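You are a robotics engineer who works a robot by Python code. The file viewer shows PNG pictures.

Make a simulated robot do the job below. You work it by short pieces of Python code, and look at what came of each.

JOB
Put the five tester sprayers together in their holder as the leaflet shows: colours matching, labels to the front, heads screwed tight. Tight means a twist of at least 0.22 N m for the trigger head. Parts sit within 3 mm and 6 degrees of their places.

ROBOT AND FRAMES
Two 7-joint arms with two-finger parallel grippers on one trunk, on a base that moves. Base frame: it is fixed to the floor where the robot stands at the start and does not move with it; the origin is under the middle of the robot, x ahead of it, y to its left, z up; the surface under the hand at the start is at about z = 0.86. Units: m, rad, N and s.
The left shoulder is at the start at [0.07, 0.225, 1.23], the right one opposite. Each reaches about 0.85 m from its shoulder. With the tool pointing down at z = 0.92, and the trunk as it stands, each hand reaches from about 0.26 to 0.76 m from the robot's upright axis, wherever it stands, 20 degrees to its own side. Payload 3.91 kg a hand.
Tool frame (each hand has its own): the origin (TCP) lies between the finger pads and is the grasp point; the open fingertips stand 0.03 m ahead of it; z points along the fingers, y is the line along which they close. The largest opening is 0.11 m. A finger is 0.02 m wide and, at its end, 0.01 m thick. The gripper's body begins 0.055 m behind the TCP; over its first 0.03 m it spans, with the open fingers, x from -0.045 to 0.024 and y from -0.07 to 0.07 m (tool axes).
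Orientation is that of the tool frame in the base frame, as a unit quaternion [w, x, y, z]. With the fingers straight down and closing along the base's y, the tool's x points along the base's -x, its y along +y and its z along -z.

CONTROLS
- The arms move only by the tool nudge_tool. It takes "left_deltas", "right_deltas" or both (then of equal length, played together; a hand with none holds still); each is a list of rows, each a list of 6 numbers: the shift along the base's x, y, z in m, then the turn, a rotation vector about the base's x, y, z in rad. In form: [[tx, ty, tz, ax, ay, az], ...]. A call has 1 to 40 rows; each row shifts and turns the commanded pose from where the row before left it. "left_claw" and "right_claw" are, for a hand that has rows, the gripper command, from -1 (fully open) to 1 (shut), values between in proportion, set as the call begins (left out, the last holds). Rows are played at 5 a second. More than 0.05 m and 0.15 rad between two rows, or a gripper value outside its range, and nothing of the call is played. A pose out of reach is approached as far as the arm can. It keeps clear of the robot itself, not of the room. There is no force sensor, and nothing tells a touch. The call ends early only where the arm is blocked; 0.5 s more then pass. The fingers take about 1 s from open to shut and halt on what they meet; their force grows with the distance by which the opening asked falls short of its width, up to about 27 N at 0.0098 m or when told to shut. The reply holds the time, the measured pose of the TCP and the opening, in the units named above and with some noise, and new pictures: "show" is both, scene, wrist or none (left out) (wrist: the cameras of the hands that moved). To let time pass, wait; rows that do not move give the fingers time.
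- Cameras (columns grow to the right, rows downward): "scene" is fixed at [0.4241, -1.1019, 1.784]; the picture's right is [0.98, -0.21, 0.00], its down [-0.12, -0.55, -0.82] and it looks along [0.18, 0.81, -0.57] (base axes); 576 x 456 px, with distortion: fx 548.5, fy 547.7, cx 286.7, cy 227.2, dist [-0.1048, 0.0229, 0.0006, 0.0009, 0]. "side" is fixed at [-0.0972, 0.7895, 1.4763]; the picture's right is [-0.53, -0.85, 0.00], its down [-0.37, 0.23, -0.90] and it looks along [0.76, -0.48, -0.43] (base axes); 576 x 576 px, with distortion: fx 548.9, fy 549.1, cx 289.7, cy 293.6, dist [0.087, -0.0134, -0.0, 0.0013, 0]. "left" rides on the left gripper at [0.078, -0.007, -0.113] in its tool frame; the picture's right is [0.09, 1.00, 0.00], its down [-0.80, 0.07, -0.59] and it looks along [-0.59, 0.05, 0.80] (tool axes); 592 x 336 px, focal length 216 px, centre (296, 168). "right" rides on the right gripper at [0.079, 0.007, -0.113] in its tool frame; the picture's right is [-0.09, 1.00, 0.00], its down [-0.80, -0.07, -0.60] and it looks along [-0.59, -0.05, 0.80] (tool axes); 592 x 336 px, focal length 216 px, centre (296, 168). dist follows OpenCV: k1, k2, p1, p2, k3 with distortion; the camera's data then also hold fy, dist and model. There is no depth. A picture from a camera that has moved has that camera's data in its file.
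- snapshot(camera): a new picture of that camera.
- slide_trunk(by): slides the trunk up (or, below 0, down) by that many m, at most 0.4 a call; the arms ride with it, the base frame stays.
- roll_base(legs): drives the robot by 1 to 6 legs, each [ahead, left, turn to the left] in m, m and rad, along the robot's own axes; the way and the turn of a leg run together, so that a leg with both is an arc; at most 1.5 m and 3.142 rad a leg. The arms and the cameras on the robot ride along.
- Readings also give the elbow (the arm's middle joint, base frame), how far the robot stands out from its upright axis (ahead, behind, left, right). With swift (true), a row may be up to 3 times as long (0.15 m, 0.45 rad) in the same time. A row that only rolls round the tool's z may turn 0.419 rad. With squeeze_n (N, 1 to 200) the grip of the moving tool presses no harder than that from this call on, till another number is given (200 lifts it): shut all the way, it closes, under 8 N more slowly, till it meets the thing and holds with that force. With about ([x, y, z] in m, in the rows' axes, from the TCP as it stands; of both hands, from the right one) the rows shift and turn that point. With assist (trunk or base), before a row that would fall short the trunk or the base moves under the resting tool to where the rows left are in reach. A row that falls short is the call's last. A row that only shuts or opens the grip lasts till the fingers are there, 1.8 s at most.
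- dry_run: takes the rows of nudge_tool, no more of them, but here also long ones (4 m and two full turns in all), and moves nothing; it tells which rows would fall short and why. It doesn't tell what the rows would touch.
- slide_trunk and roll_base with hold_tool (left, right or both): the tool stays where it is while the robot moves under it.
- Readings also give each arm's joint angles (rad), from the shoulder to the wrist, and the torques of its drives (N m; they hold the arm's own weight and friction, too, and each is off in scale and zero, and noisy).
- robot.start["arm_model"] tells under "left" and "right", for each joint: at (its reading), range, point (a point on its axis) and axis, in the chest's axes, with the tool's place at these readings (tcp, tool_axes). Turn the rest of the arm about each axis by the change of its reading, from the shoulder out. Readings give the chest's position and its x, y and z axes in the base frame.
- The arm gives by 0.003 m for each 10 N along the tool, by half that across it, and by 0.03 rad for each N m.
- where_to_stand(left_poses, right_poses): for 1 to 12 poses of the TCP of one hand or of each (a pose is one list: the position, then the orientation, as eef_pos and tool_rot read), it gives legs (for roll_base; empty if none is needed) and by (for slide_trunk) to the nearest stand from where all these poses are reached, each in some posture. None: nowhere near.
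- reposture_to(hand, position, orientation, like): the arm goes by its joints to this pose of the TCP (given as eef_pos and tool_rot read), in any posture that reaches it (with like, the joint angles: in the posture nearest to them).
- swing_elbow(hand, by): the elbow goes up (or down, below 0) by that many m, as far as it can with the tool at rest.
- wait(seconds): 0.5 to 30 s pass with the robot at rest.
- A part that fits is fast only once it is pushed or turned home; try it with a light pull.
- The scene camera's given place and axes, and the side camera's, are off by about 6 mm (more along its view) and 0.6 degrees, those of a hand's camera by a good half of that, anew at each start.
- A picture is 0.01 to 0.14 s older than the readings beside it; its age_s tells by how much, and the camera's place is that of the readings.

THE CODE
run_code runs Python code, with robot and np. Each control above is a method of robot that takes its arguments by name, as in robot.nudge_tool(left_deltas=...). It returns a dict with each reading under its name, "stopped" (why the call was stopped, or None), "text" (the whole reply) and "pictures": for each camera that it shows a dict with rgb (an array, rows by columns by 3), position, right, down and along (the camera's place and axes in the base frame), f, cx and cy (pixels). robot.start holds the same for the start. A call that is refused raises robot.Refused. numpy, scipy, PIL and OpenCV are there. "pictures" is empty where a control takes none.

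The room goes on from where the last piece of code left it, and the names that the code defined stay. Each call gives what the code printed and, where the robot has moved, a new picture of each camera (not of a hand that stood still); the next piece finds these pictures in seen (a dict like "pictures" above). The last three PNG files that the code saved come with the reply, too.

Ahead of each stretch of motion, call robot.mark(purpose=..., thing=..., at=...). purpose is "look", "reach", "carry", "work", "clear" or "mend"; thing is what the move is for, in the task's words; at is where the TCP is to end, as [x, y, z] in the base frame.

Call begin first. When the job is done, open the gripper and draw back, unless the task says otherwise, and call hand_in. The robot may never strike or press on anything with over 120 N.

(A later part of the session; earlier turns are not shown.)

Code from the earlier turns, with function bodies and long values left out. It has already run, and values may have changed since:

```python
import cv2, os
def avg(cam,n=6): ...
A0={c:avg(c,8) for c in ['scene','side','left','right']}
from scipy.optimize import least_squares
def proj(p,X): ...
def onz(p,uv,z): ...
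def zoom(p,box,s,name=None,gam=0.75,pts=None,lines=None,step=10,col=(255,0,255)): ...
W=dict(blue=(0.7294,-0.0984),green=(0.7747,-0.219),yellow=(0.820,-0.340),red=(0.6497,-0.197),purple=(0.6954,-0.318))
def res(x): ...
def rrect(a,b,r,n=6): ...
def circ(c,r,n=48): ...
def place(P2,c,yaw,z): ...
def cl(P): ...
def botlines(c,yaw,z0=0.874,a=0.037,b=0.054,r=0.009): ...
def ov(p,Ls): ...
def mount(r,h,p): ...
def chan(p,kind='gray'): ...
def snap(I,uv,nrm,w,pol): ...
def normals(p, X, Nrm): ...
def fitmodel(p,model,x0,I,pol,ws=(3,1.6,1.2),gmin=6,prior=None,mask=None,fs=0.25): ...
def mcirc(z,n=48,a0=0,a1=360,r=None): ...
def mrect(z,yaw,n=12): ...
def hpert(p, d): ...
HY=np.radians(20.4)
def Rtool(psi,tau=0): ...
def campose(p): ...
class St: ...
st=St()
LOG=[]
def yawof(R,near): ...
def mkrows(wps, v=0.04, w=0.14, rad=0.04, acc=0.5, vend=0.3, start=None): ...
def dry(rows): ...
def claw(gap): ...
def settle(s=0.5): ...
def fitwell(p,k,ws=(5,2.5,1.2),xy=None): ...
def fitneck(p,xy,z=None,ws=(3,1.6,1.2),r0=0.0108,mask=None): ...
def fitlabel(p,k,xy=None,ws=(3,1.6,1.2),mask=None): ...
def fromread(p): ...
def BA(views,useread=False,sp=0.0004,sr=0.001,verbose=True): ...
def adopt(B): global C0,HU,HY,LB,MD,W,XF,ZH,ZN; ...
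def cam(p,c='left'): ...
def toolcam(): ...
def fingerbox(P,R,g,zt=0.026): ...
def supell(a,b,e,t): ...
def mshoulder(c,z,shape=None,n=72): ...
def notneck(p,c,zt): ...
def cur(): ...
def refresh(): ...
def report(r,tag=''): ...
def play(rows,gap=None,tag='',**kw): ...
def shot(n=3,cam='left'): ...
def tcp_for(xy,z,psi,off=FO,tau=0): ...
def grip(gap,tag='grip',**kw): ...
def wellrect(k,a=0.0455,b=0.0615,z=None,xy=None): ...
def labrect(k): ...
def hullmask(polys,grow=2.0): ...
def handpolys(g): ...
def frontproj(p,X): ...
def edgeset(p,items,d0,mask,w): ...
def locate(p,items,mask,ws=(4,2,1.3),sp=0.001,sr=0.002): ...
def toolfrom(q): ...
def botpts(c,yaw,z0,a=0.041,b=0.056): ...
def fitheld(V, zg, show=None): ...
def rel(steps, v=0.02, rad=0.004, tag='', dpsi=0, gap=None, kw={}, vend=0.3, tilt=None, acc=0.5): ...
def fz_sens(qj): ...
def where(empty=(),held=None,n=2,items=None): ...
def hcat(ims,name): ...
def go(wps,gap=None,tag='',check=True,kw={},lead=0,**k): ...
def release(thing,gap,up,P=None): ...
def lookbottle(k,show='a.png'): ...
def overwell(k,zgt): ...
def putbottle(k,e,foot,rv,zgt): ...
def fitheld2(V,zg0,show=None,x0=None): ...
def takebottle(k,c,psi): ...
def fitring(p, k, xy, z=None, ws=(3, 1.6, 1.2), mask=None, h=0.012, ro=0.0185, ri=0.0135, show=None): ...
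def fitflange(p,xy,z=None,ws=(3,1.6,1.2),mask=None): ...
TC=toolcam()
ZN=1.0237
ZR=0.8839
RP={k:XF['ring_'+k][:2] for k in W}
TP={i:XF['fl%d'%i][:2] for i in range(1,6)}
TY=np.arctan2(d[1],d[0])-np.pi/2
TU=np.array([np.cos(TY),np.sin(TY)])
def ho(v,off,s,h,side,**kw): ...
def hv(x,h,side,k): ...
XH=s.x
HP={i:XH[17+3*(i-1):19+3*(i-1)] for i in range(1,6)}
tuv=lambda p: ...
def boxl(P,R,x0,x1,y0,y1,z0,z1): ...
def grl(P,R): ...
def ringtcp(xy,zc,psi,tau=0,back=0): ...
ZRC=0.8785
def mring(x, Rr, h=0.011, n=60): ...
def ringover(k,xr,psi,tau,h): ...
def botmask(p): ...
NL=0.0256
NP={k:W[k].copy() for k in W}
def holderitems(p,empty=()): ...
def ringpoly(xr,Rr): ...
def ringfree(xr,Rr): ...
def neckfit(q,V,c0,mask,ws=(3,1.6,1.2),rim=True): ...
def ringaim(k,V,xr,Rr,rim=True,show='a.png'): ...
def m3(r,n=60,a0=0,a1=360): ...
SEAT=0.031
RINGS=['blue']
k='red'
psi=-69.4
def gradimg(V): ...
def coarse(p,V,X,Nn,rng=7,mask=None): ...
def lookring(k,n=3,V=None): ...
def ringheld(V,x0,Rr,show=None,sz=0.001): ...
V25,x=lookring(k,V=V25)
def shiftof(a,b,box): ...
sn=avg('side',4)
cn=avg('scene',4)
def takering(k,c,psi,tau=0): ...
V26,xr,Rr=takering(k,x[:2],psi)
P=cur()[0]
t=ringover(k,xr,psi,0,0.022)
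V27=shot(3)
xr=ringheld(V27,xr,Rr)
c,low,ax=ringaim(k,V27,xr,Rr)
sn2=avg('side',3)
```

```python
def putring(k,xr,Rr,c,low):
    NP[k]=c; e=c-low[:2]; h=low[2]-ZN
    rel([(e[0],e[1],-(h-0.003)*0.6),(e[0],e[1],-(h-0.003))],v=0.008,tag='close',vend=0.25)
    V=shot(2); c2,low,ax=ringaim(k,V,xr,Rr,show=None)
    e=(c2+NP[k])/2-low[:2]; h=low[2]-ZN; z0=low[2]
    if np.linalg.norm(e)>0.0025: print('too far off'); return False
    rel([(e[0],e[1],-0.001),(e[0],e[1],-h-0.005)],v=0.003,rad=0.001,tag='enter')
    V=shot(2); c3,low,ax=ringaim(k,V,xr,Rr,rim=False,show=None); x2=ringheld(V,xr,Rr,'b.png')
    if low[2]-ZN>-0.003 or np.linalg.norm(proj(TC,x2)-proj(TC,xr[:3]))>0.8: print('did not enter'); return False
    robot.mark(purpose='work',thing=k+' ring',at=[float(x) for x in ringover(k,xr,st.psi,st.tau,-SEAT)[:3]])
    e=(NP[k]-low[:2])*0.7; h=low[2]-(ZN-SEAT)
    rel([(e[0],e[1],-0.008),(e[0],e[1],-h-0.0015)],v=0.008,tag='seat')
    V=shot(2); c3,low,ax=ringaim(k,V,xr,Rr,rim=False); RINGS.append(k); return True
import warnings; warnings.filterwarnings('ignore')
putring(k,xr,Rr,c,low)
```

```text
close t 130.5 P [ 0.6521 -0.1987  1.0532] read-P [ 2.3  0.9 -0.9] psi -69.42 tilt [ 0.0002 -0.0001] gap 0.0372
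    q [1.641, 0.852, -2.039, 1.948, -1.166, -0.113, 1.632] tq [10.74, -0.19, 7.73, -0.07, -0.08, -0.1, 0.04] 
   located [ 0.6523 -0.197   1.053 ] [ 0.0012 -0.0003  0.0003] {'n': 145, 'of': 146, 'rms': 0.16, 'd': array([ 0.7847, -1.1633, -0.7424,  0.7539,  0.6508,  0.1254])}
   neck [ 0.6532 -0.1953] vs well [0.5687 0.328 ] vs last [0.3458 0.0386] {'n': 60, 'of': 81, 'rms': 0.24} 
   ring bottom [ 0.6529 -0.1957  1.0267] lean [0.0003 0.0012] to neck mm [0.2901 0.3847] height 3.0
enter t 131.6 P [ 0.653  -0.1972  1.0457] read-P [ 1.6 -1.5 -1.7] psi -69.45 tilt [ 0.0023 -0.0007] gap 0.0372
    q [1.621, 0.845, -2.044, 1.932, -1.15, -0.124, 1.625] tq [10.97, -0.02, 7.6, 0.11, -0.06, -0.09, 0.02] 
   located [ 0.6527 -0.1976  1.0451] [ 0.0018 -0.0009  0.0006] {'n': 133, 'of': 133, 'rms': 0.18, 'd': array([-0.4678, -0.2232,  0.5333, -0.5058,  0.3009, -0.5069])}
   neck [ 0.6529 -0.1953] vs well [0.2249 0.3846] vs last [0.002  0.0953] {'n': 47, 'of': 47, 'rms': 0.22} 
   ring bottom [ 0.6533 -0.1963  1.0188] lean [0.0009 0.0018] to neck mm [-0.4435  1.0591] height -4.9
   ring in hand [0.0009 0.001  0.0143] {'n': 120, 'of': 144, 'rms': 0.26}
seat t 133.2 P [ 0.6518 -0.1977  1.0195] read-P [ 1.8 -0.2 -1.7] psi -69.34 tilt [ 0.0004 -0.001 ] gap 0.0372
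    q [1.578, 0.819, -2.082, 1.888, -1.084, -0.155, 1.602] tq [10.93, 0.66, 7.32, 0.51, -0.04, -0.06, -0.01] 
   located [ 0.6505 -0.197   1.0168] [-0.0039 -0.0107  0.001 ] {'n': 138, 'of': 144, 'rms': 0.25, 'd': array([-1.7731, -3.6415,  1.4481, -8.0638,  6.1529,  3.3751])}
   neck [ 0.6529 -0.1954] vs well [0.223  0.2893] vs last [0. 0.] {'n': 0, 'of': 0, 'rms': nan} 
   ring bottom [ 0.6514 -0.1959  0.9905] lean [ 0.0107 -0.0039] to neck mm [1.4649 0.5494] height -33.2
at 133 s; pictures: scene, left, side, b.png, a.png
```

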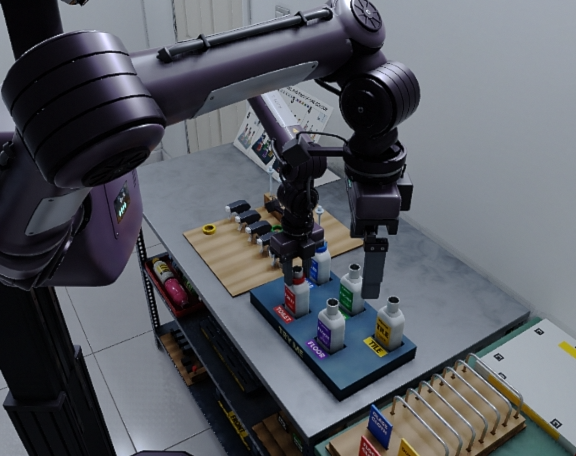

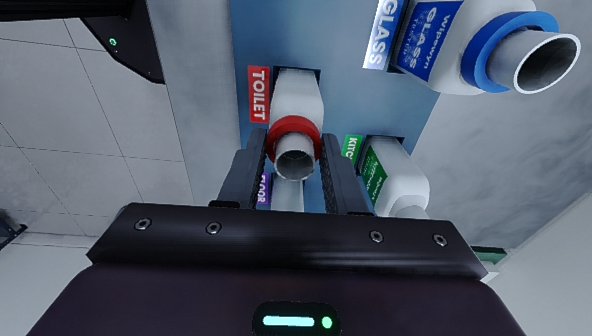

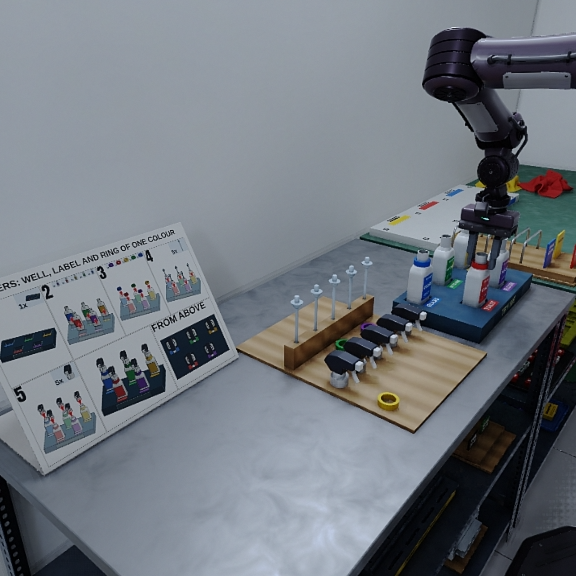

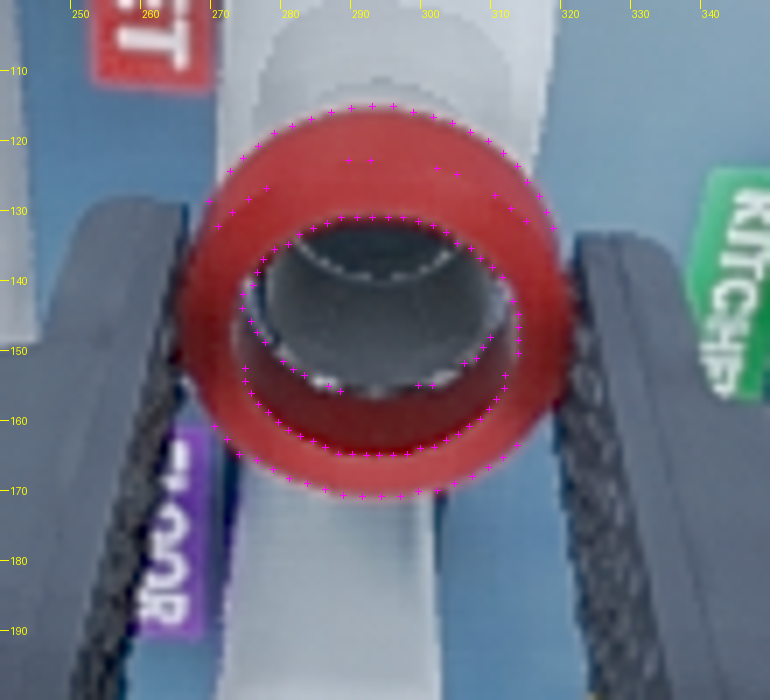

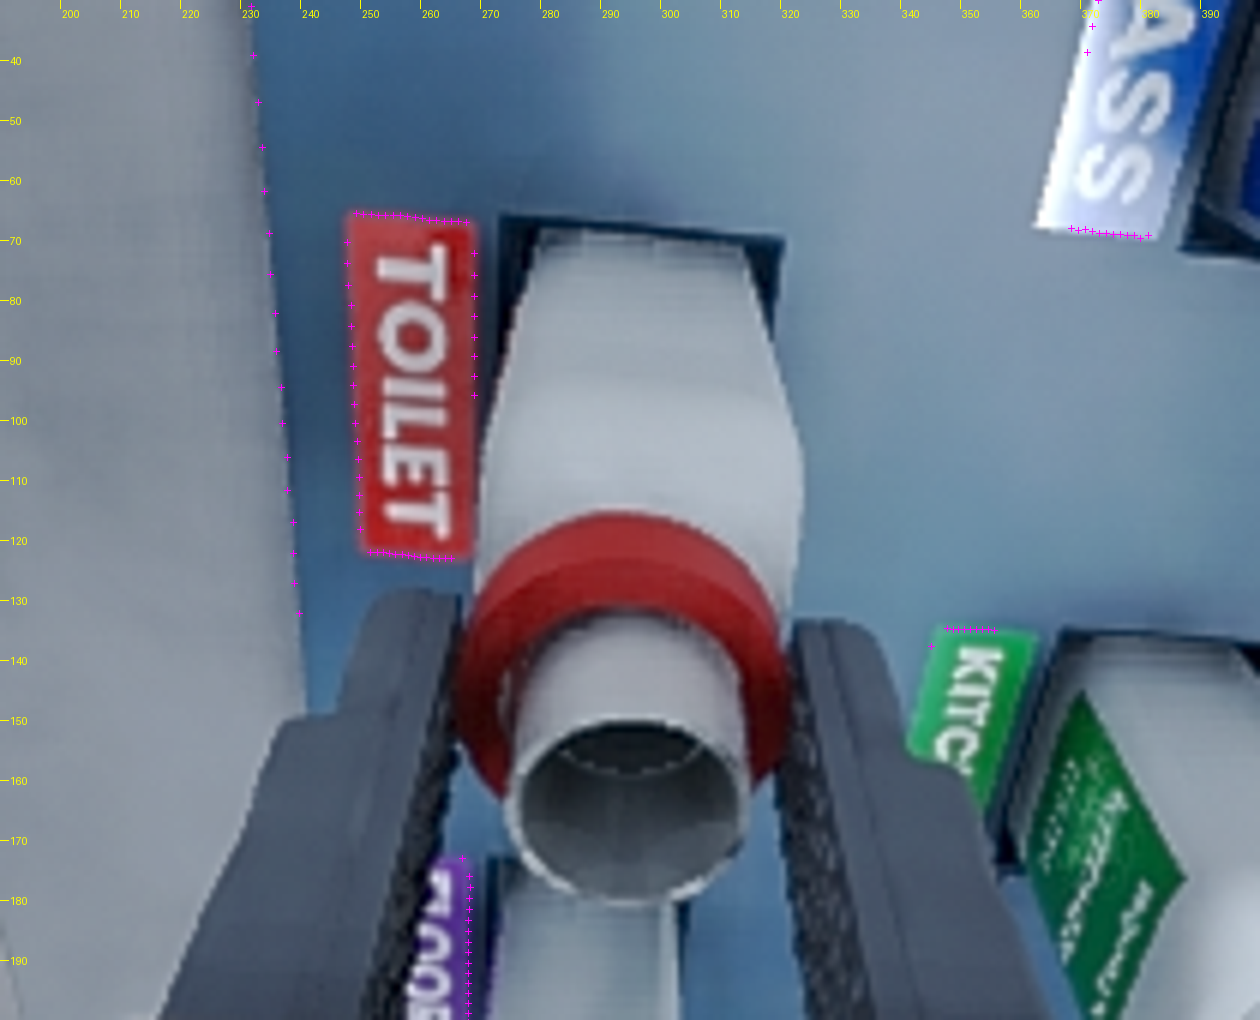

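```python
def locate(p,items,mask,ws=(4,2,1.3),sp=0.001,sr=0.002):
    d=np.zeros(6)
    for w in ws:
        X,tg,n,wt=edgeset(p,items,d,mask,w); c=max(0.35,w/4)
        def f(d):
            e=((proj(hpert(p,d),X)-tg)*n).sum(1)*wt
            return np.r_[np.sign(e)*c*np.sqrt(np.log1p((e/c)**2)),0.6*d/np.r_[[sp]*3,[sr]*3]]
        s=least_squares(f,d,x_scale=1e-3); d=s.x
    q=hpert(p,d); e=((proj(q,X)-tg)*n).sum(1); inl=np.abs(e)<0.7
    return q,dict(n=int(inl.sum()),of=len(e),rms=round(float(np.sqrt((e[inl]**2).mean())),2),d=np.round(d*1000,1)),tg[inl]
TS=0.002*TU
for i in TP: TP[i]=TP[i]+TS; HP[i]=HP[i]+TS
for b in('green','purple','yellow'): RP[b]=RP[b]+TS
def boxpts(x0,x1,y0,y1,z0,z1,s=0.005):
    g=[np.linspace(a,b,max(2,int(abs(b-a)/s)+2)) for a,b in((x0,x1),(y0,y1),(z0,z1))]; G=np.stack(np.meshgrid(*g,indexing='ij'),-1)
    m=np.ones(G.shape[:3],bool); m[1:-1,1:-1,1:-1]=False; return G[m]
def handpts(g):
    Ps=[boxpts(-0.025,0.025,-0.058,0.058,-0.072,-0.055),boxpts(-0.029,0.027,-0.058,0.058,-0.105,-0.072),boxpts(-0.046,-0.028,-0.023,0.023,-0.103,-0.067),boxpts(0.066,0.102,-0.023,0.009,-0.148,-0.11),boxpts(0.035,0.07,-0.012,-0.002,-0.138,-0.127)]
    Ps+=[circ([0,0,z],0.037) for z in np.arange(-0.2,-0.1,0.005)]
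    for s_ in(-1,1): Ps+=[boxpts(-.01,.01,s_*g/2,s_*(g/2+0.01),0,0.0245,0.003),boxpts(-.01,.01,s_*g/2,s_*(g/2+0.016),-0.042,0.002),boxpts(-.013,.013,s_*g/2,s_*(g/2+0.02),-0.055,-0.042)]
    return np.vstack(Ps)
def sdcyl(X,c,r,z0,z1):
    a=np.linalg.norm(X[:,:2]-c,axis=1)-r; b=np.maximum(z0-X[:,2],X[:,2]-z1); return np.minimum(np.maximum(a,b),0)+np.hypot(np.maximum(a,0),np.maximum(b,0))
def sdbox(X,c,yaw,lo,hi):
    d=X[:,:2]-c; L=np.c_[d@[np.cos(yaw),np.sin(yaw)],d@[-np.sin(yaw),np.cos(yaw)],X[:,2]]; q_=np.maximum(np.array(lo)-L,L-np.array(hi))
    return np.minimum(q_.max(1),0)+np.linalg.norm(np.maximum(q_,0),axis=1)
TUBES=set(TP); HEADS=set(HP); DONE={}
def clear(Q,g,skip=(),extra=None):
    H=handpts(g) if extra is None else np.vstack([handpts(g),extra]); Qd=np.vstack([np.linspace(Q[i],Q[i+1],3,endpoint=False) for i in range(len(Q)-1)]+[Q[-1:]])
    X=np.vstack([H@Rtool(q_[3],q_[4]).T+q_[:3] for q_ in Qd]); X=X[X[:,2]<1.14]; o={}
    for i in TUBES: o['T%d'%i]=min(sdcyl(X,TP[i],0.004,0.92,1.01).min(),sdcyl(X,TP[i],0.0122,1.003,1.0125).min(),sdcyl(X,TP[i],0.005,1.01,1.024).min())
    for i in HEADS: o['H%d'%i]=min(sdbox(X,HP[i],TY,(-0.046,-0.0115,0.9),(0.021,0.0115,0.94)).min(),sdbox(X,HP[i],TY,(0,-0.0115,0.9),(0.029,0.0115,0.928)).min(),sdcyl(X,HP[i],0.0175,0.87,0.9).min())
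    o['rack']=sdbox(X,TP[3],TY,(-0.012,-0.151,0.86),(0.012,0.151,0.9236)).min()
    for b in W:
        o[b]=min(sdbox(X,W[b],HY,(-0.021,-0.028,0.87),(0.021,0.028,0.993)).min(),sdcyl(X,W[b],0.019,0.99,1.005).min(),sdcyl(X,W[b],0.013,0.99,DONE.get(b,(0,ZN))[1]).min())
        if b in DONE and DONE[b][0]: o[b]=min(o[b],sdcyl(X,W[b],DONE[b][0],1.03,DONE[b][1]).min())
    return {k_:round(v*1000,1) for k_,v in sorted(o.items(),key=lambda kv:kv[1]) if k_ not in skip and v<0.03}
P=cur()[0]; k='purple'; psi=np.degrees(TY); tau=-12
wps=[(P[0],P[1],1.08,st.psi,0),ringtcp(RP[k],ZRC,psi,tau,back=0.185),ringtcp(RP[k],ZRC,psi,tau,back=0.025)]
rows,Q=mkrows(wps+[ringtcp(RP[k],ZRC,psi,tau)],rad=[0.025,0.04,0.001]); print(clear(Q,0.052))
for k_,pw in(('purple',-15),('green',-5)):
    w2=[ringtcp(RP[k_],ZRC,psi,tau),ringtcp(RP[k_],ZRC,psi,tau,back=0.2),ringtcp(W[k_],1.07,pw,tau),ringtcp(W[k_],0.998,pw,tau)]
    print(k_,clear(mkrows(w2[1:],start=w2[0],rad=[0.04,0.018])[1],0.052,skip=[k_]),dry(mkrows(wps[:2]+w2,rad=0.002)[0]))
```

```text
{'H4': np.float64(3.6), 'H5': np.float64(3.6), 'red': np.float64(4.1), 'H3': np.float64(8.7), 'T4': np.float64(14.0), 'rack': np.float64(23.8), 'T5': np.float64(24.1)}
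purple {'H4': np.float64(3.6), 'H5': np.float64(3.6), 'H3': np.float64(8.7), 'T4': np.float64(14.1), 'rack': np.float64(23.8), 'T5': np.float64(24.1)} None
green {'H3': np.float64(3.7), 'H2': np.float64(3.8), 'T3': np.float64(9.4), 'H4': np.float64(10.7), 'rack': np.float64(18.9), 'T2': np.float64(19.4)} None
at 133 s; pictures: scene, side
```

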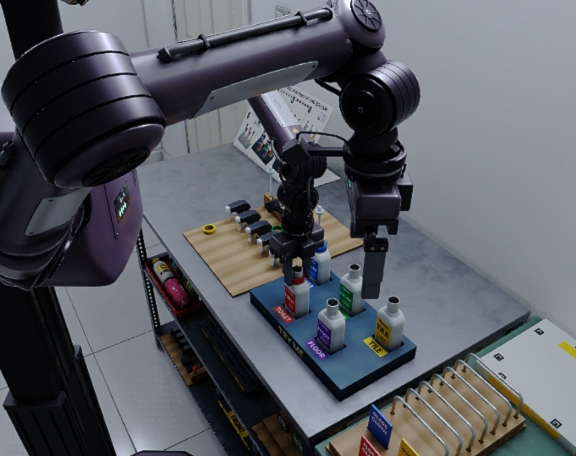

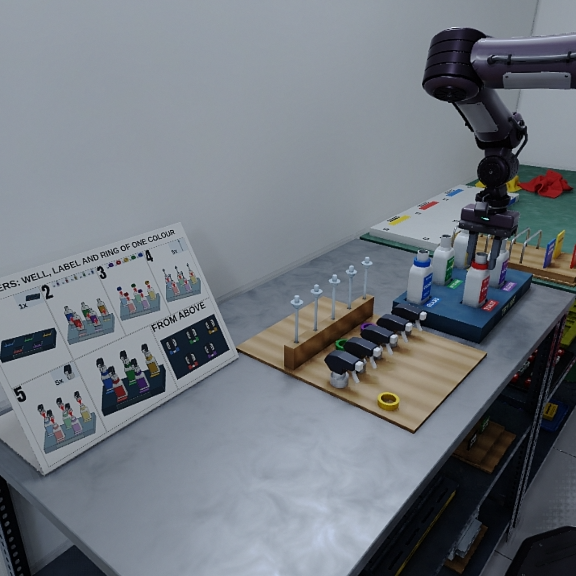

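```python
tau=-11
release('red ring',0.052,1.06)
t=ringtcp(RP[k],ZRC,psi,tau); robot.mark(purpose='reach',thing='purple ring',at=[float(x) for x in t[:3]])
go([(P[0],P[1],1.082,st.psi,0),ringtcp(RP[k],ZRC,psi,tau,back=0.185),ringtcp(RP[k],ZRC,psi,tau,back=0.03)],rad=[0.025,0.04],tag='pre ring',vend=0.2)
V28,x=lookring(k)
p=cam(V28)
def headlines(c,yaw,z0=0):
    Vv=XH[:16].reshape(-1,2); f=-np.array([np.cos(yaw),np.sin(yaw)]); l=np.array([-np.sin(yaw),np.cos(yaw)])
    return [cl(np.array([np.r_[c+f*s_+l*sd*0.0112,z+z0] for s_,z in Vv])) for sd in(1,-1)]
LL=[circ([*TP[i],0.9236],0.004) for i in TP]+sum([headlines(HP[i],TY) for i in (3,4,5)],[])
zoom(p,(0,0,592,260),2.7,'a.png',lines=ov(p,LL),step=20)
```

```text
open t 134.0 P [ 0.6537 -0.1973  1.017 ] read-P [-0.7 -0.1 -0.6] psi -69.45 tilt [ 0.0015 -0.0016] gap 0.0522
    q [1.576, 0.819, -2.082, 1.885, -1.082, -0.154, 1.599] tq [11.21, -0.1, 7.37, 0.45, -0.13, 0.02, 0.07] 
pre ring t 138.2 P [0.7011 0.0648 0.9257] read-P [ 0.2 -0.8 -0.6] psi 19.07 tilt [-0.0023  0.0033] gap 0.0522
    q [1.276, 1.274, -2.079, 1.531, -0.641, -0.194, 2.353] tq [8.14, 3.79, 6.46, -0.06, 0.09, -0.17, -0.06] 
purple [0.7095 0.069  0.8844] vs map [0.3985 0.3137] {'n': 113, 'of': 144, 'rms': 0.18}
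at 138 s; pictures: scene, left, side, b.png, a.png
```

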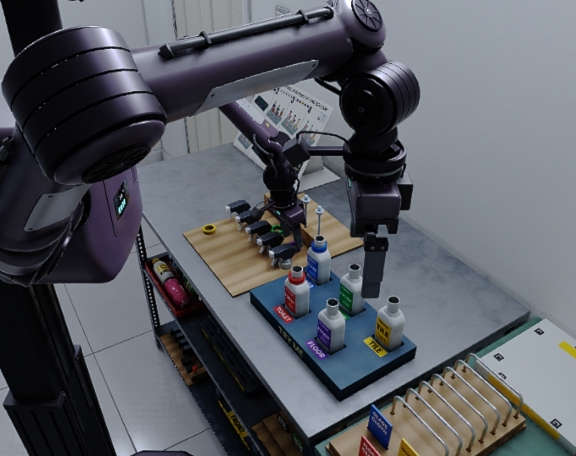

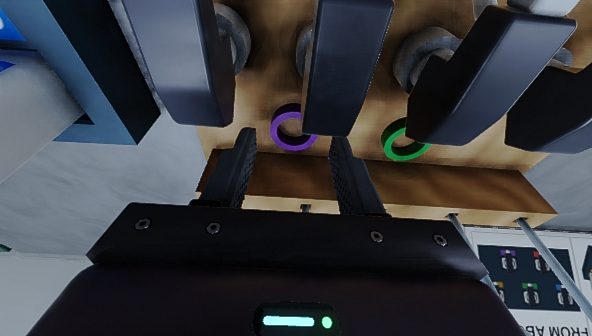

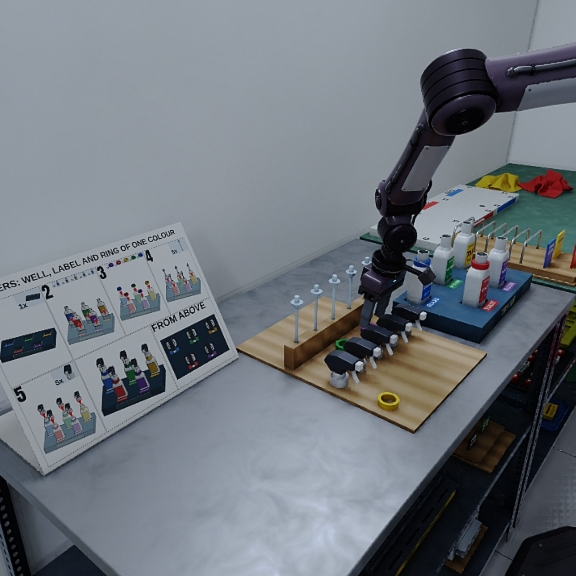

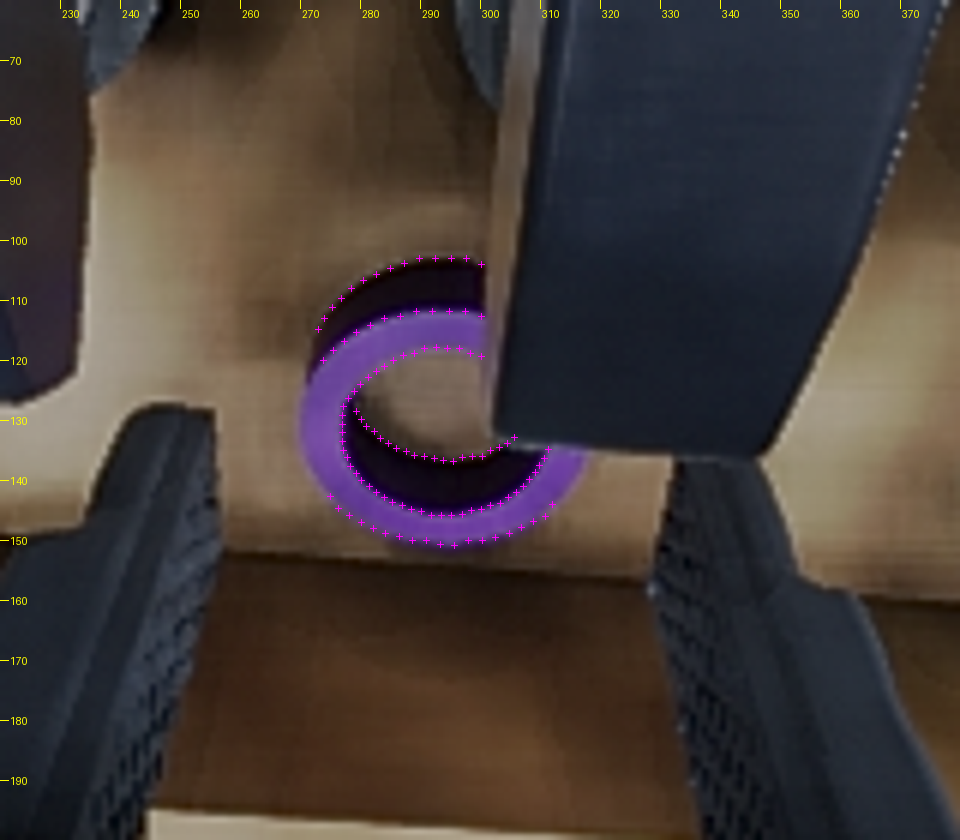

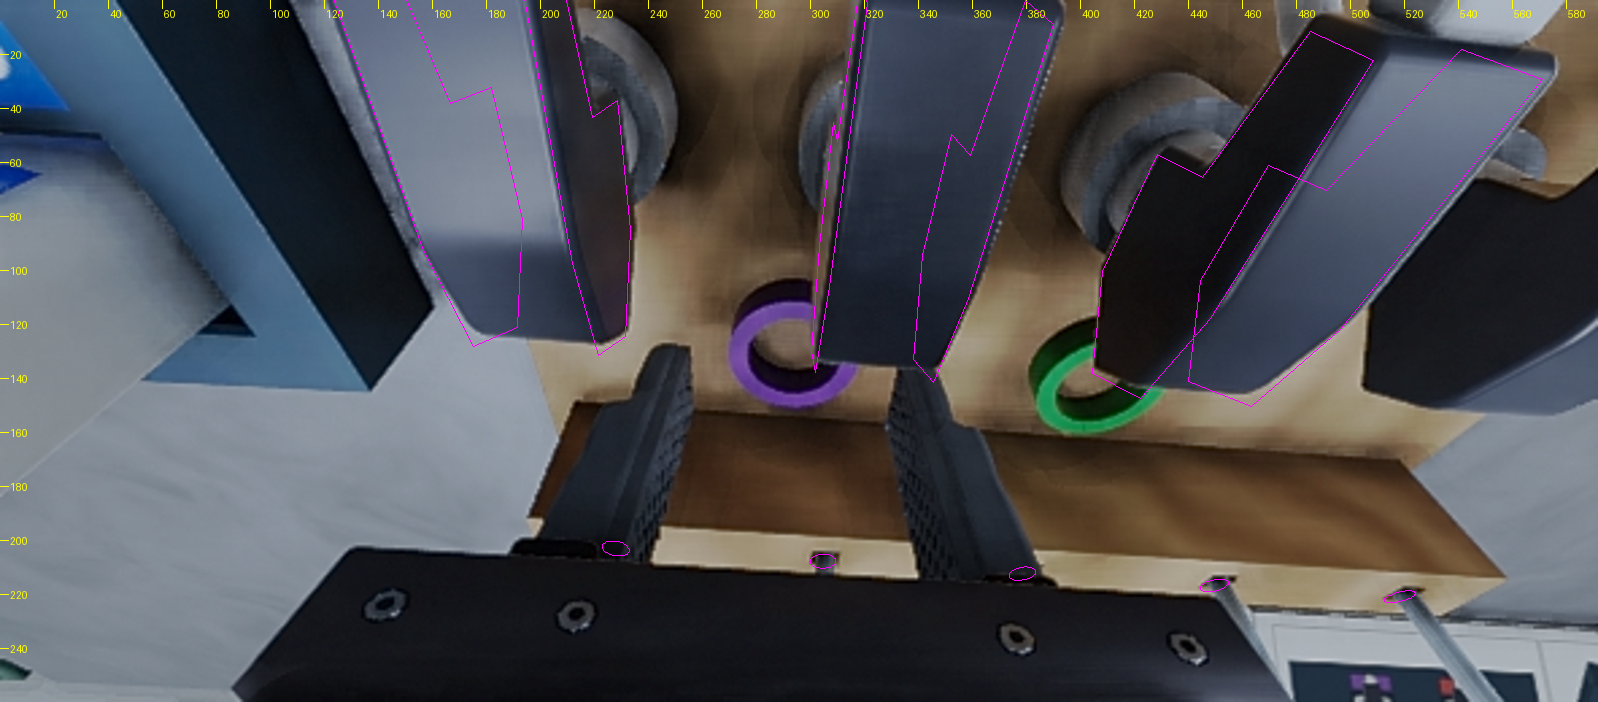

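```python
V29,xr,Rr=takering(k,x[:2],psi,tau)
P,R=cur(); pw=-10; t=ringover(k,xr,pw,tau,0.022); b=P-Rtool(psi,tau)[:,2]*0.205
robot.mark(purpose='carry',thing='purple ring',at=[float(x) for x in ringover(k,xr,pw,tau,-SEAT)[:3]])
go([(*b,psi,tau),(t[0],t[1],t[2]+0.018,pw,tau),t],rad=[0.04,0.018],tag='over neck',acc=0.3)
settle(0.5)
V30=shot(3); xr=ringheld(V30,xr,Rr,'b.png'); c,low,ax=ringaim(k,V30,xr,Rr)
sn2=avg('side',3); print('tray',shiftof(sn,sn2,(400,420,428,440)),shiftof(sn,sn2,(322,348,362,392)),shiftof(sn,sn2,(375,305,430,340)))
```

```text
down t 139.9 P [0.7051 0.0661 0.9009] read-P [ 0.5  0.7 -0.8] psi 19.04 tilt [-0.0002  0.003 ] gap 0.0522
    q [1.201, 1.197, -2.079, 1.424, -0.576, -0.155, 2.356] tq [7.72, 3.58, 5.32, -0.78, 0.57, -0.29, 0.08] 
grip t 141.4 P [0.7065 0.0655 0.8994] read-P [ 0.9  0.7 -1.3] psi 19.02 tilt [ 0.0001 -0.0006] gap 0.0373
    q [1.201, 1.199, -2.077, 1.426, -0.574, -0.161, 2.356] tq [6.8, 3.43, 4.61, -0.93, 0.28, -0.3, 0.05] 
   expected [-0.001   0.0015  0.0162]
   ring in hand [-0.0012  0.001   0.0153] {'n': 101, 'of': 144, 'rms': 0.23}
over neck t 145.3 P [ 0.6932 -0.3159  1.0693] read-P [-0.6  0.3 -0.2] psi -10.38 tilt [ 0.0014 -0.0003] gap 0.0373
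    q [1.508, 0.539, -1.827, 1.766, -1.236, -0.295, 2.806] tq [13.39, 0.25, 8.86, 0.24, 0.18, -0.2, 0.02] 
wait t 145.8 P [ 0.6933 -0.3164  1.069 ] read-P [-0.6  0.4 -0.3] psi -10.43 tilt [ 0.0016 -0.002 ] gap 0.0373
    q [1.508, 0.541, -1.827, 1.768, -1.236, -0.298, 2.806] tq [12.89, 0.62, 8.95, 0.42, -0.04, -0.25, 0.07] 
   ring in hand [-0.0015  0.0009  0.0158] {'n': 135, 'of': 144, 'rms': 0.24}
   located [ 0.6939 -0.3163  1.0691] [ 0.0003 -0.003  -0.0015] {'n': 182, 'of': 183, 'rms': 0.22, 'd': array([ 0.4,  0.3,  0.4, -1.1, -1.9,  0.2])}
   neck [ 0.6983 -0.3165] vs well [-0.032   0.3473] vs last [-0.032   0.3473] {'n': 67, 'of': 74, 'rms': 0.27} 
   ring bottom [ 0.6986 -0.3162  1.0419] lean [0.003  0.0003] to neck mm [-0.3433 -0.3008] height 18.2
tray (array([ 0.01, -0.04], dtype=float32), 0.996) (array([ 0.  , -0.03], dtype=float32), 0.998) (array([ 0.01, -0.09], dtype=float32), 0.983)
at 146 s; pictures: scene, left, side, b.png, a.png
```

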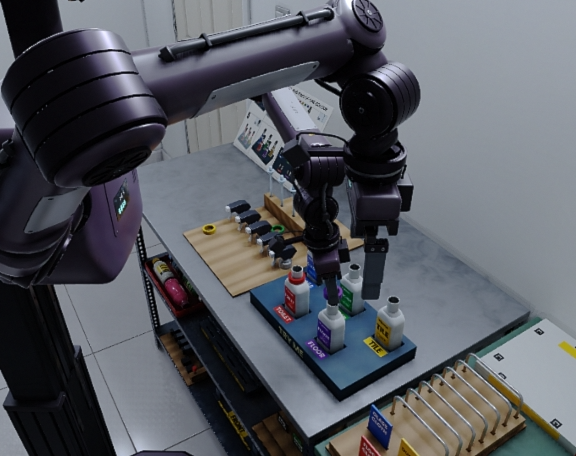

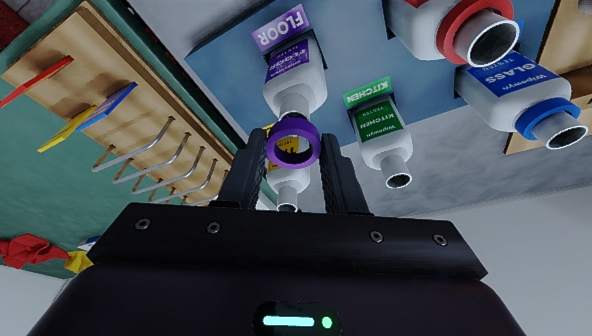

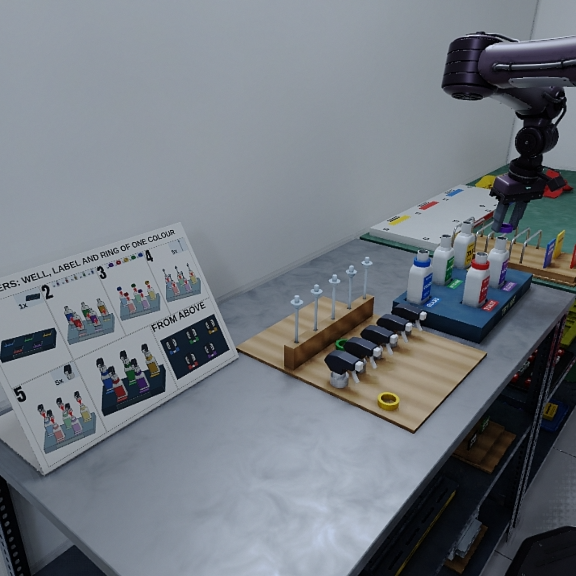

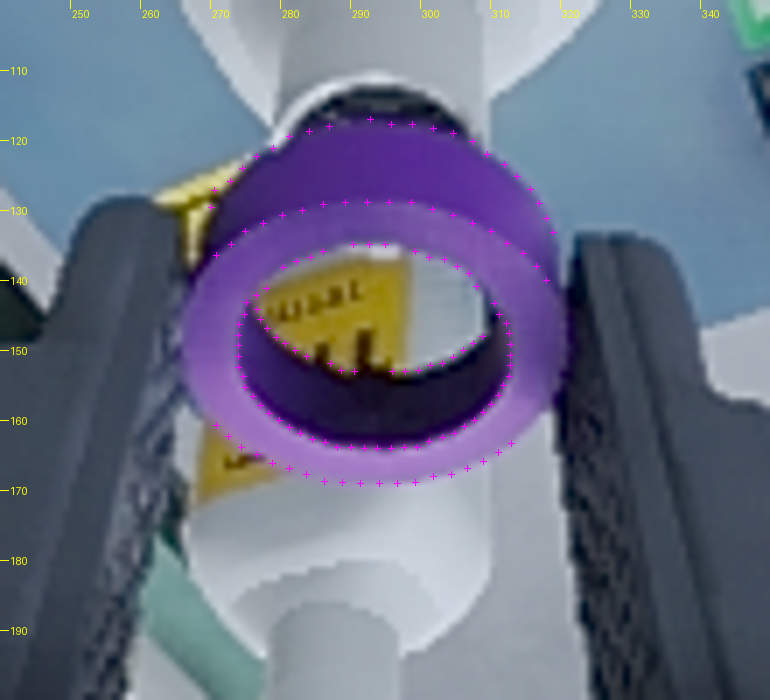

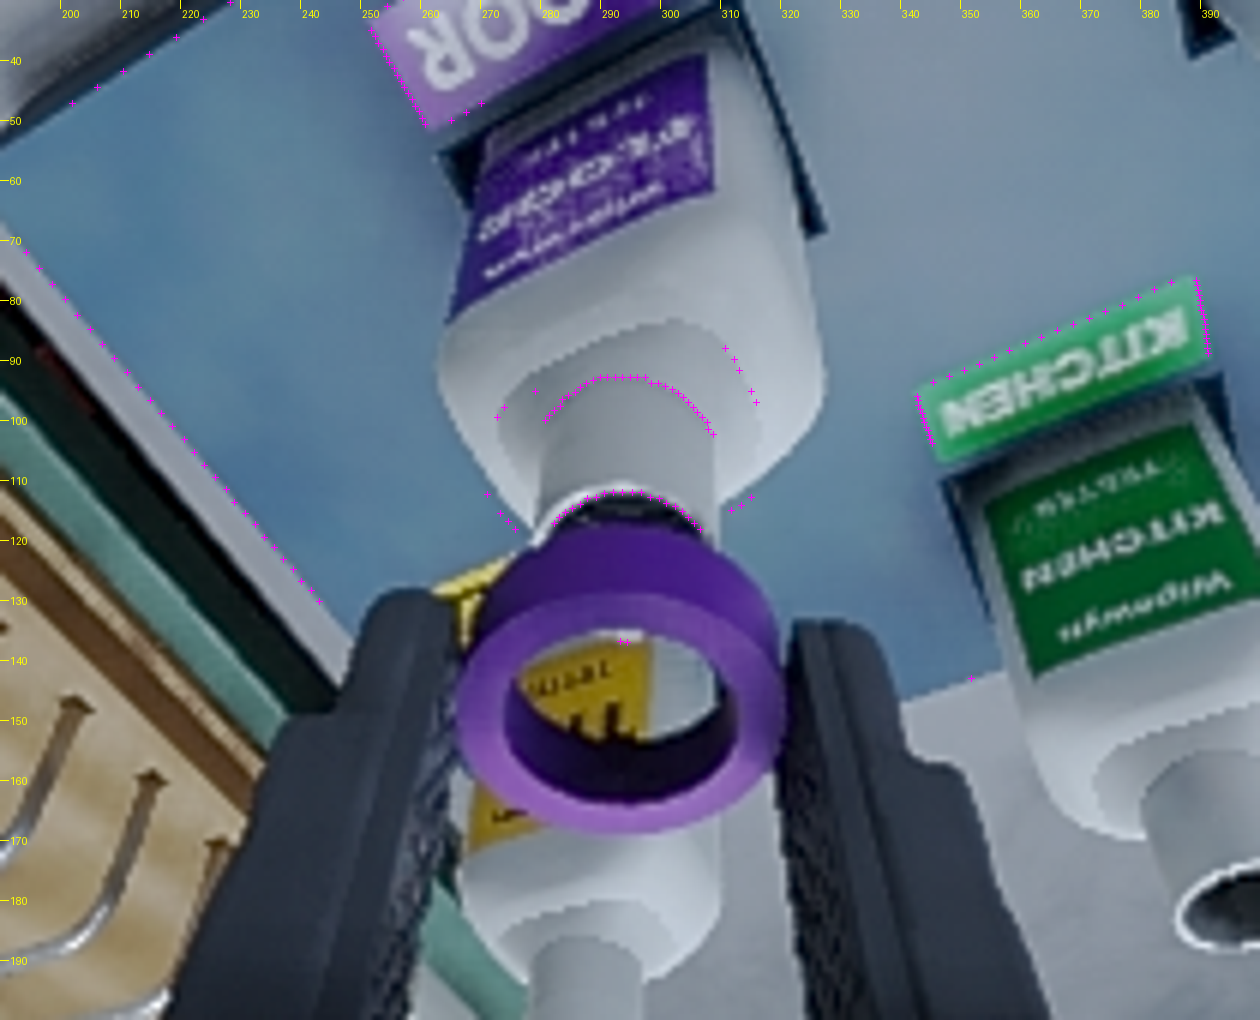

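```python
putring(k,xr,Rr,c,low)
```

```text
close t 147.5 P [ 0.6932 -0.3158  1.0543] read-P [-0.5 -0.5  0.5] psi -10.47 tilt [ 0.0027 -0.0041] gap 0.0373
    q [1.478, 0.534, -1.84, 1.747, -1.206, -0.321, 2.787] tq [13.29, 0.62, 8.28, 0.51, 0.01, -0.23, 0.0] 
   located [ 0.6929 -0.3159  1.0542] [ 0.0007 -0.0042 -0.0011] {'n': 166, 'of': 166, 'rms': 0.22, 'd': array([ 0.2, -0.4, -0.1, -0.3, -2.2, -0.7])}
   neck [ 0.6994 -0.316 ] vs well [1.0705 0.8602] vs last [1.1024 0.5129] {'n': 57, 'of': 72, 'rms': 0.34} 
   ring bottom [ 0.6976 -0.3158  1.0269] lean [0.0042 0.0007] to neck mm [ 1.7702 -0.1943] height 3.2
enter t 148.6 P [ 0.6937 -0.3174  1.0457] read-P [1.3 0.  0.3] psi -10.39 tilt [ 0.0034 -0.0026] gap 0.0373
    q [1.463, 0.525, -1.847, 1.724, -1.19, -0.33, 2.773] tq [12.75, 0.41, 8.53, 0.43, 0.15, -0.36, -0.01] 
   located [ 0.6943 -0.3171  1.0457] [ 0.0015 -0.0037 -0.0018] {'n': 163, 'of': 165, 'rms': 0.23, 'd': array([ 0.7,  0.1,  0.5, -1.2, -2.6, -0.1])}
   neck [ 0.698 -0.317] vs well [-0.2724 -0.0953] vs last [-0.2404 -0.4425] {'n': 42, 'of': 47, 'rms': 0.28} 
   ring bottom [ 0.699  -0.317   1.0184] lean [0.0037 0.0015] to neck mm [-0.9309  0.0515] height -5.3
   ring in hand [-0.0016  0.0009  0.0157] {'n': 129, 'of': 144, 'rms': 0.24}
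seat t 150.0 P [ 0.6944 -0.3166  1.0202] read-P [ 0.5 -0.9 -1.4] psi -10.46 tilt [ 0.0021 -0.0063] gap 0.0373
    q [1.412, 0.513, -1.869, 1.679, -1.134, -0.363, 2.733] tq [11.78, 0.44, 7.42, 0.42, 0.05, -0.16, -0.05] 
   located [ 0.6937 -0.3166  1.0196] [ 0.0024 -0.005  -0.0005] {'n': 137, 'of': 137, 'rms': 0.21, 'd': array([ 0. , -0.8, -0.1,  1.4, -0.2,  0.4])}
   neck [ 0.6983 -0.3165] vs well [-0.032   0.3473] vs last [0. 0.] {'n': 0, 'of': 0, 'rms': nan} 
   ring bottom [ 0.6985 -0.3164  0.9924] lean [0.005  0.0024] to neck mm [-0.1931 -0.111 ] height -31.3
at 150 s; pictures: scene, left, side, b.png, a.png
```

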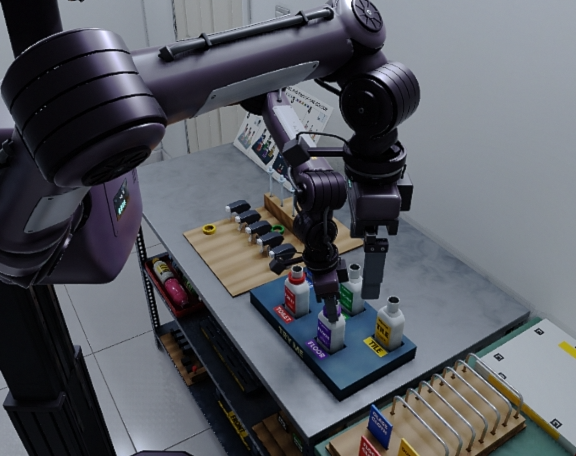

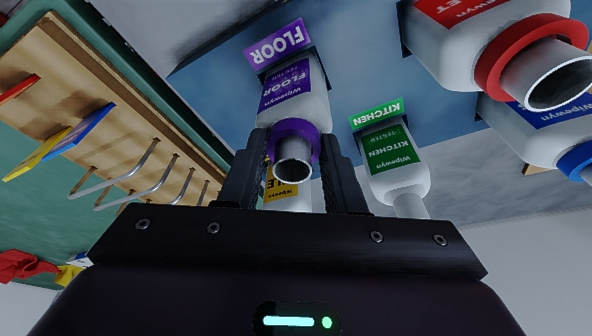

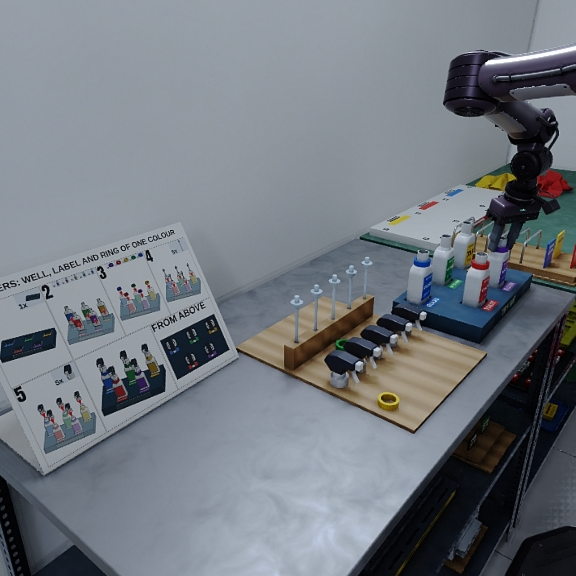

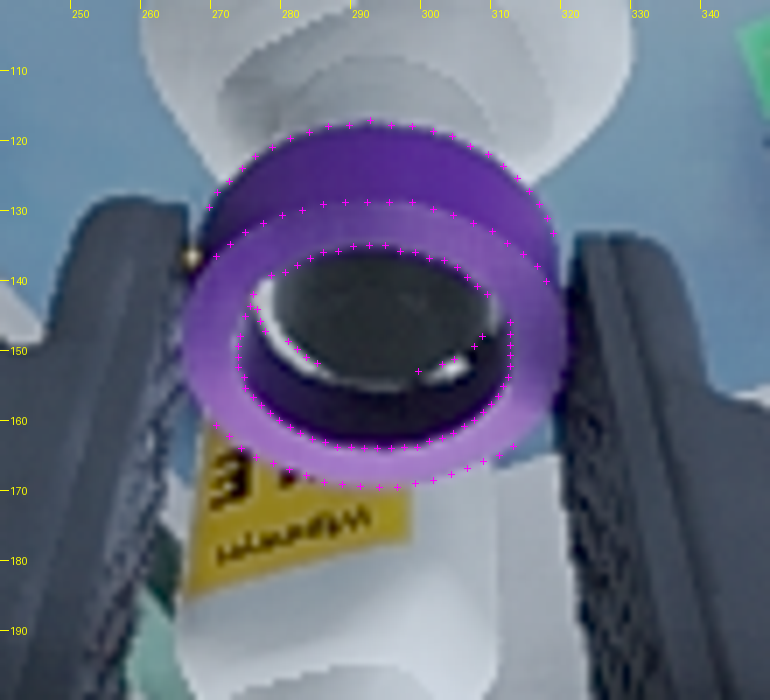

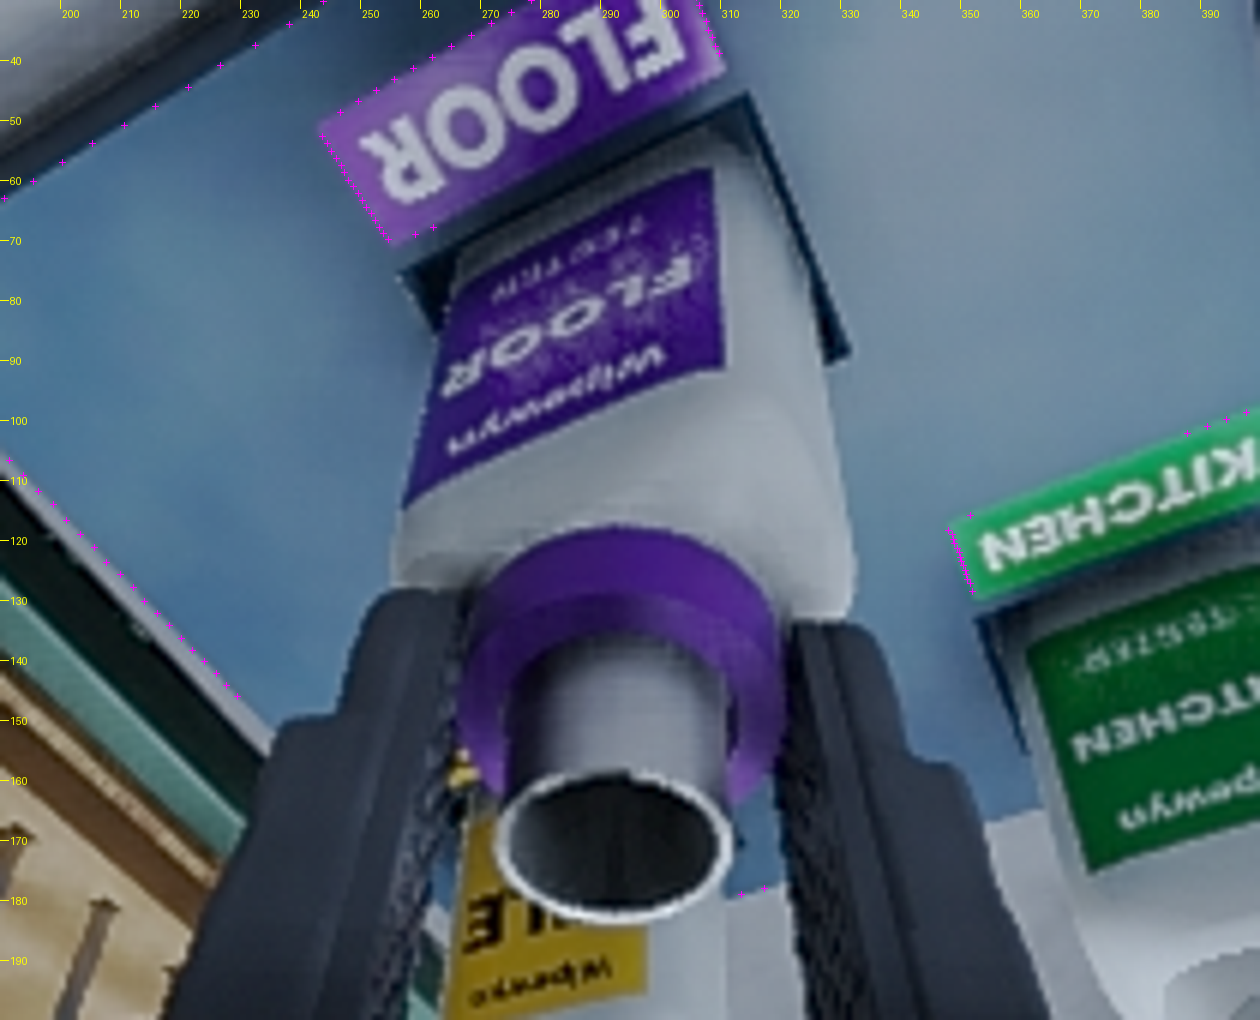

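```python
def locview(V,held=()):
    p=cam(V); return locate(p,holderitems(V),hullmask(handpolys(V['read']['left_finger_gap'])+list(held)+botmask(p)))[0]
for V_ in (V27,V30):
    q=locview(V_,[ringpoly(xr,Rr)])
    for b in ('green','yellow'):
        x_,info=fitneck(q,W[b],mask=hullmask(handpolys(0.037))); info.pop('pts'); print(b,x_,(x_[:2]-W[b])*1000,info)
def neckfit(q,V,c0,mask,ws=(3,1.6,1.2),rim=True):
    d=q['position'][:2]-c0; a=np.degrees(np.arctan2(d[1],d[0])); I=chan(V); x=np.array(c0,float)
    def parts(x):
        out=[(*mcirc(ZN-NL,30,a-70,a+70,r=0.0125)(x),1,1.5,0.7,0)]
        if rim: out+=[(*mcirc(ZN,60,r=0.011)(x),1,12,1.0,0),(*mcirc(ZN,30,a+110,a+250,r=0.0126)(x),-1,12,1.0,0)]
        return out
    for w in ws:
        TG=[];NN=[];OK=[];WT=[]
        for X,Nn,pol,gm,wt,sh in parts(x):
            uv,n=normals(q,X,Nn); dd,g=snap(I,uv,n,w,pol); ok=(g>gm)&mask(uv)&mask(uv+n*dd[:,None])
            TG.append(uv+n*dd[:,None]);NN.append(n);OK.append(ok);WT.append(np.full(len(ok),wt))
        TG,NN,OK,WT=map(np.concatenate,(TG,NN,OK,WT))
        s=least_squares(lambda x:np.r_[(((proj(q,np.vstack([p_[0] for p_ in parts(x)]))-TG)*NN).sum(1)*WT)[OK],(x-c0)*300],x,loss='cauchy',f_scale=max(.25,w/5),x_scale=1e-3); x=s.x
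    e=s.fun[:-2]; inl=np.abs(e)<0.6
    return x,dict(n=int(inl.sum()),of=int(OK.sum()),rms=round(float(np.sqrt(np.mean(e[inl]**2))),2)),TG[OK][inl]
P=cur()[0]; k='green'; tau=-12
release('purple ring',0.052,1.06)
t=ringtcp(RP[k],ZRC,psi,tau); robot.mark(purpose='reach',thing='green ring',at=[float(x) for x in t[:3]])
go([(P[0]-0.004,P[1],1.085,st.psi,st.tau),ringtcp(RP[k],ZRC,psi,tau,back=0.188),ringtcp(RP[k],ZRC,psi,tau,back=0.03)],rad=[0.025,0.04],tag='pre ring',vend=0.2)
V31,x=lookring(k)
```

```text
green [ 0.7785 -0.2175  0.0108] [ 0.2446 -0.0131] {'n': 48, 'of': 48, 'rms': 0.16}
yellow [ 0.8239 -0.3388  0.0108] [0. 0.] {'n': 0, 'rms': 9}
green [ 0.7782 -0.2176  0.0106] [-0.1346 -0.145 ] {'n': 48, 'of': 48, 'rms': 0.23}
yellow [ 0.8232 -0.3386  0.0108] [-0.7798  0.2037] {'n': 24, 'of': 48, 'rms': 0.18}
open t 150.8 P [ 0.6935 -0.3172  1.0188] read-P [-1.4  0.5 -0.8] psi -10.40 tilt [ 0.0031 -0.0046] gap 0.0518
    q [1.408, 0.511, -1.869, 1.677, -1.133, -0.365, 2.733] tq [13.01, -0.18, 8.57, 0.69, -0.01, -0.15, 0.09] 
pre ring t 155.8 P [0.674  0.157  0.9242] read-P [-0.3 -0.8 -0.6] psi 18.80 tilt [-0.0023  0.0039] gap 0.0518
    q [1.225, 1.426, -2.094, 1.447, -0.534, -0.07, 2.164] tq [5.92, 4.67, 6.23, -0.69, 0.15, -0.22, 0.03] 
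green [0.6821 0.1588 0.8864] vs map [-1.2126 -0.5461] {'n': 119, 'of': 144, 'rms': 0.21}
at 156 s; pictures: scene, left, side, b.png
```

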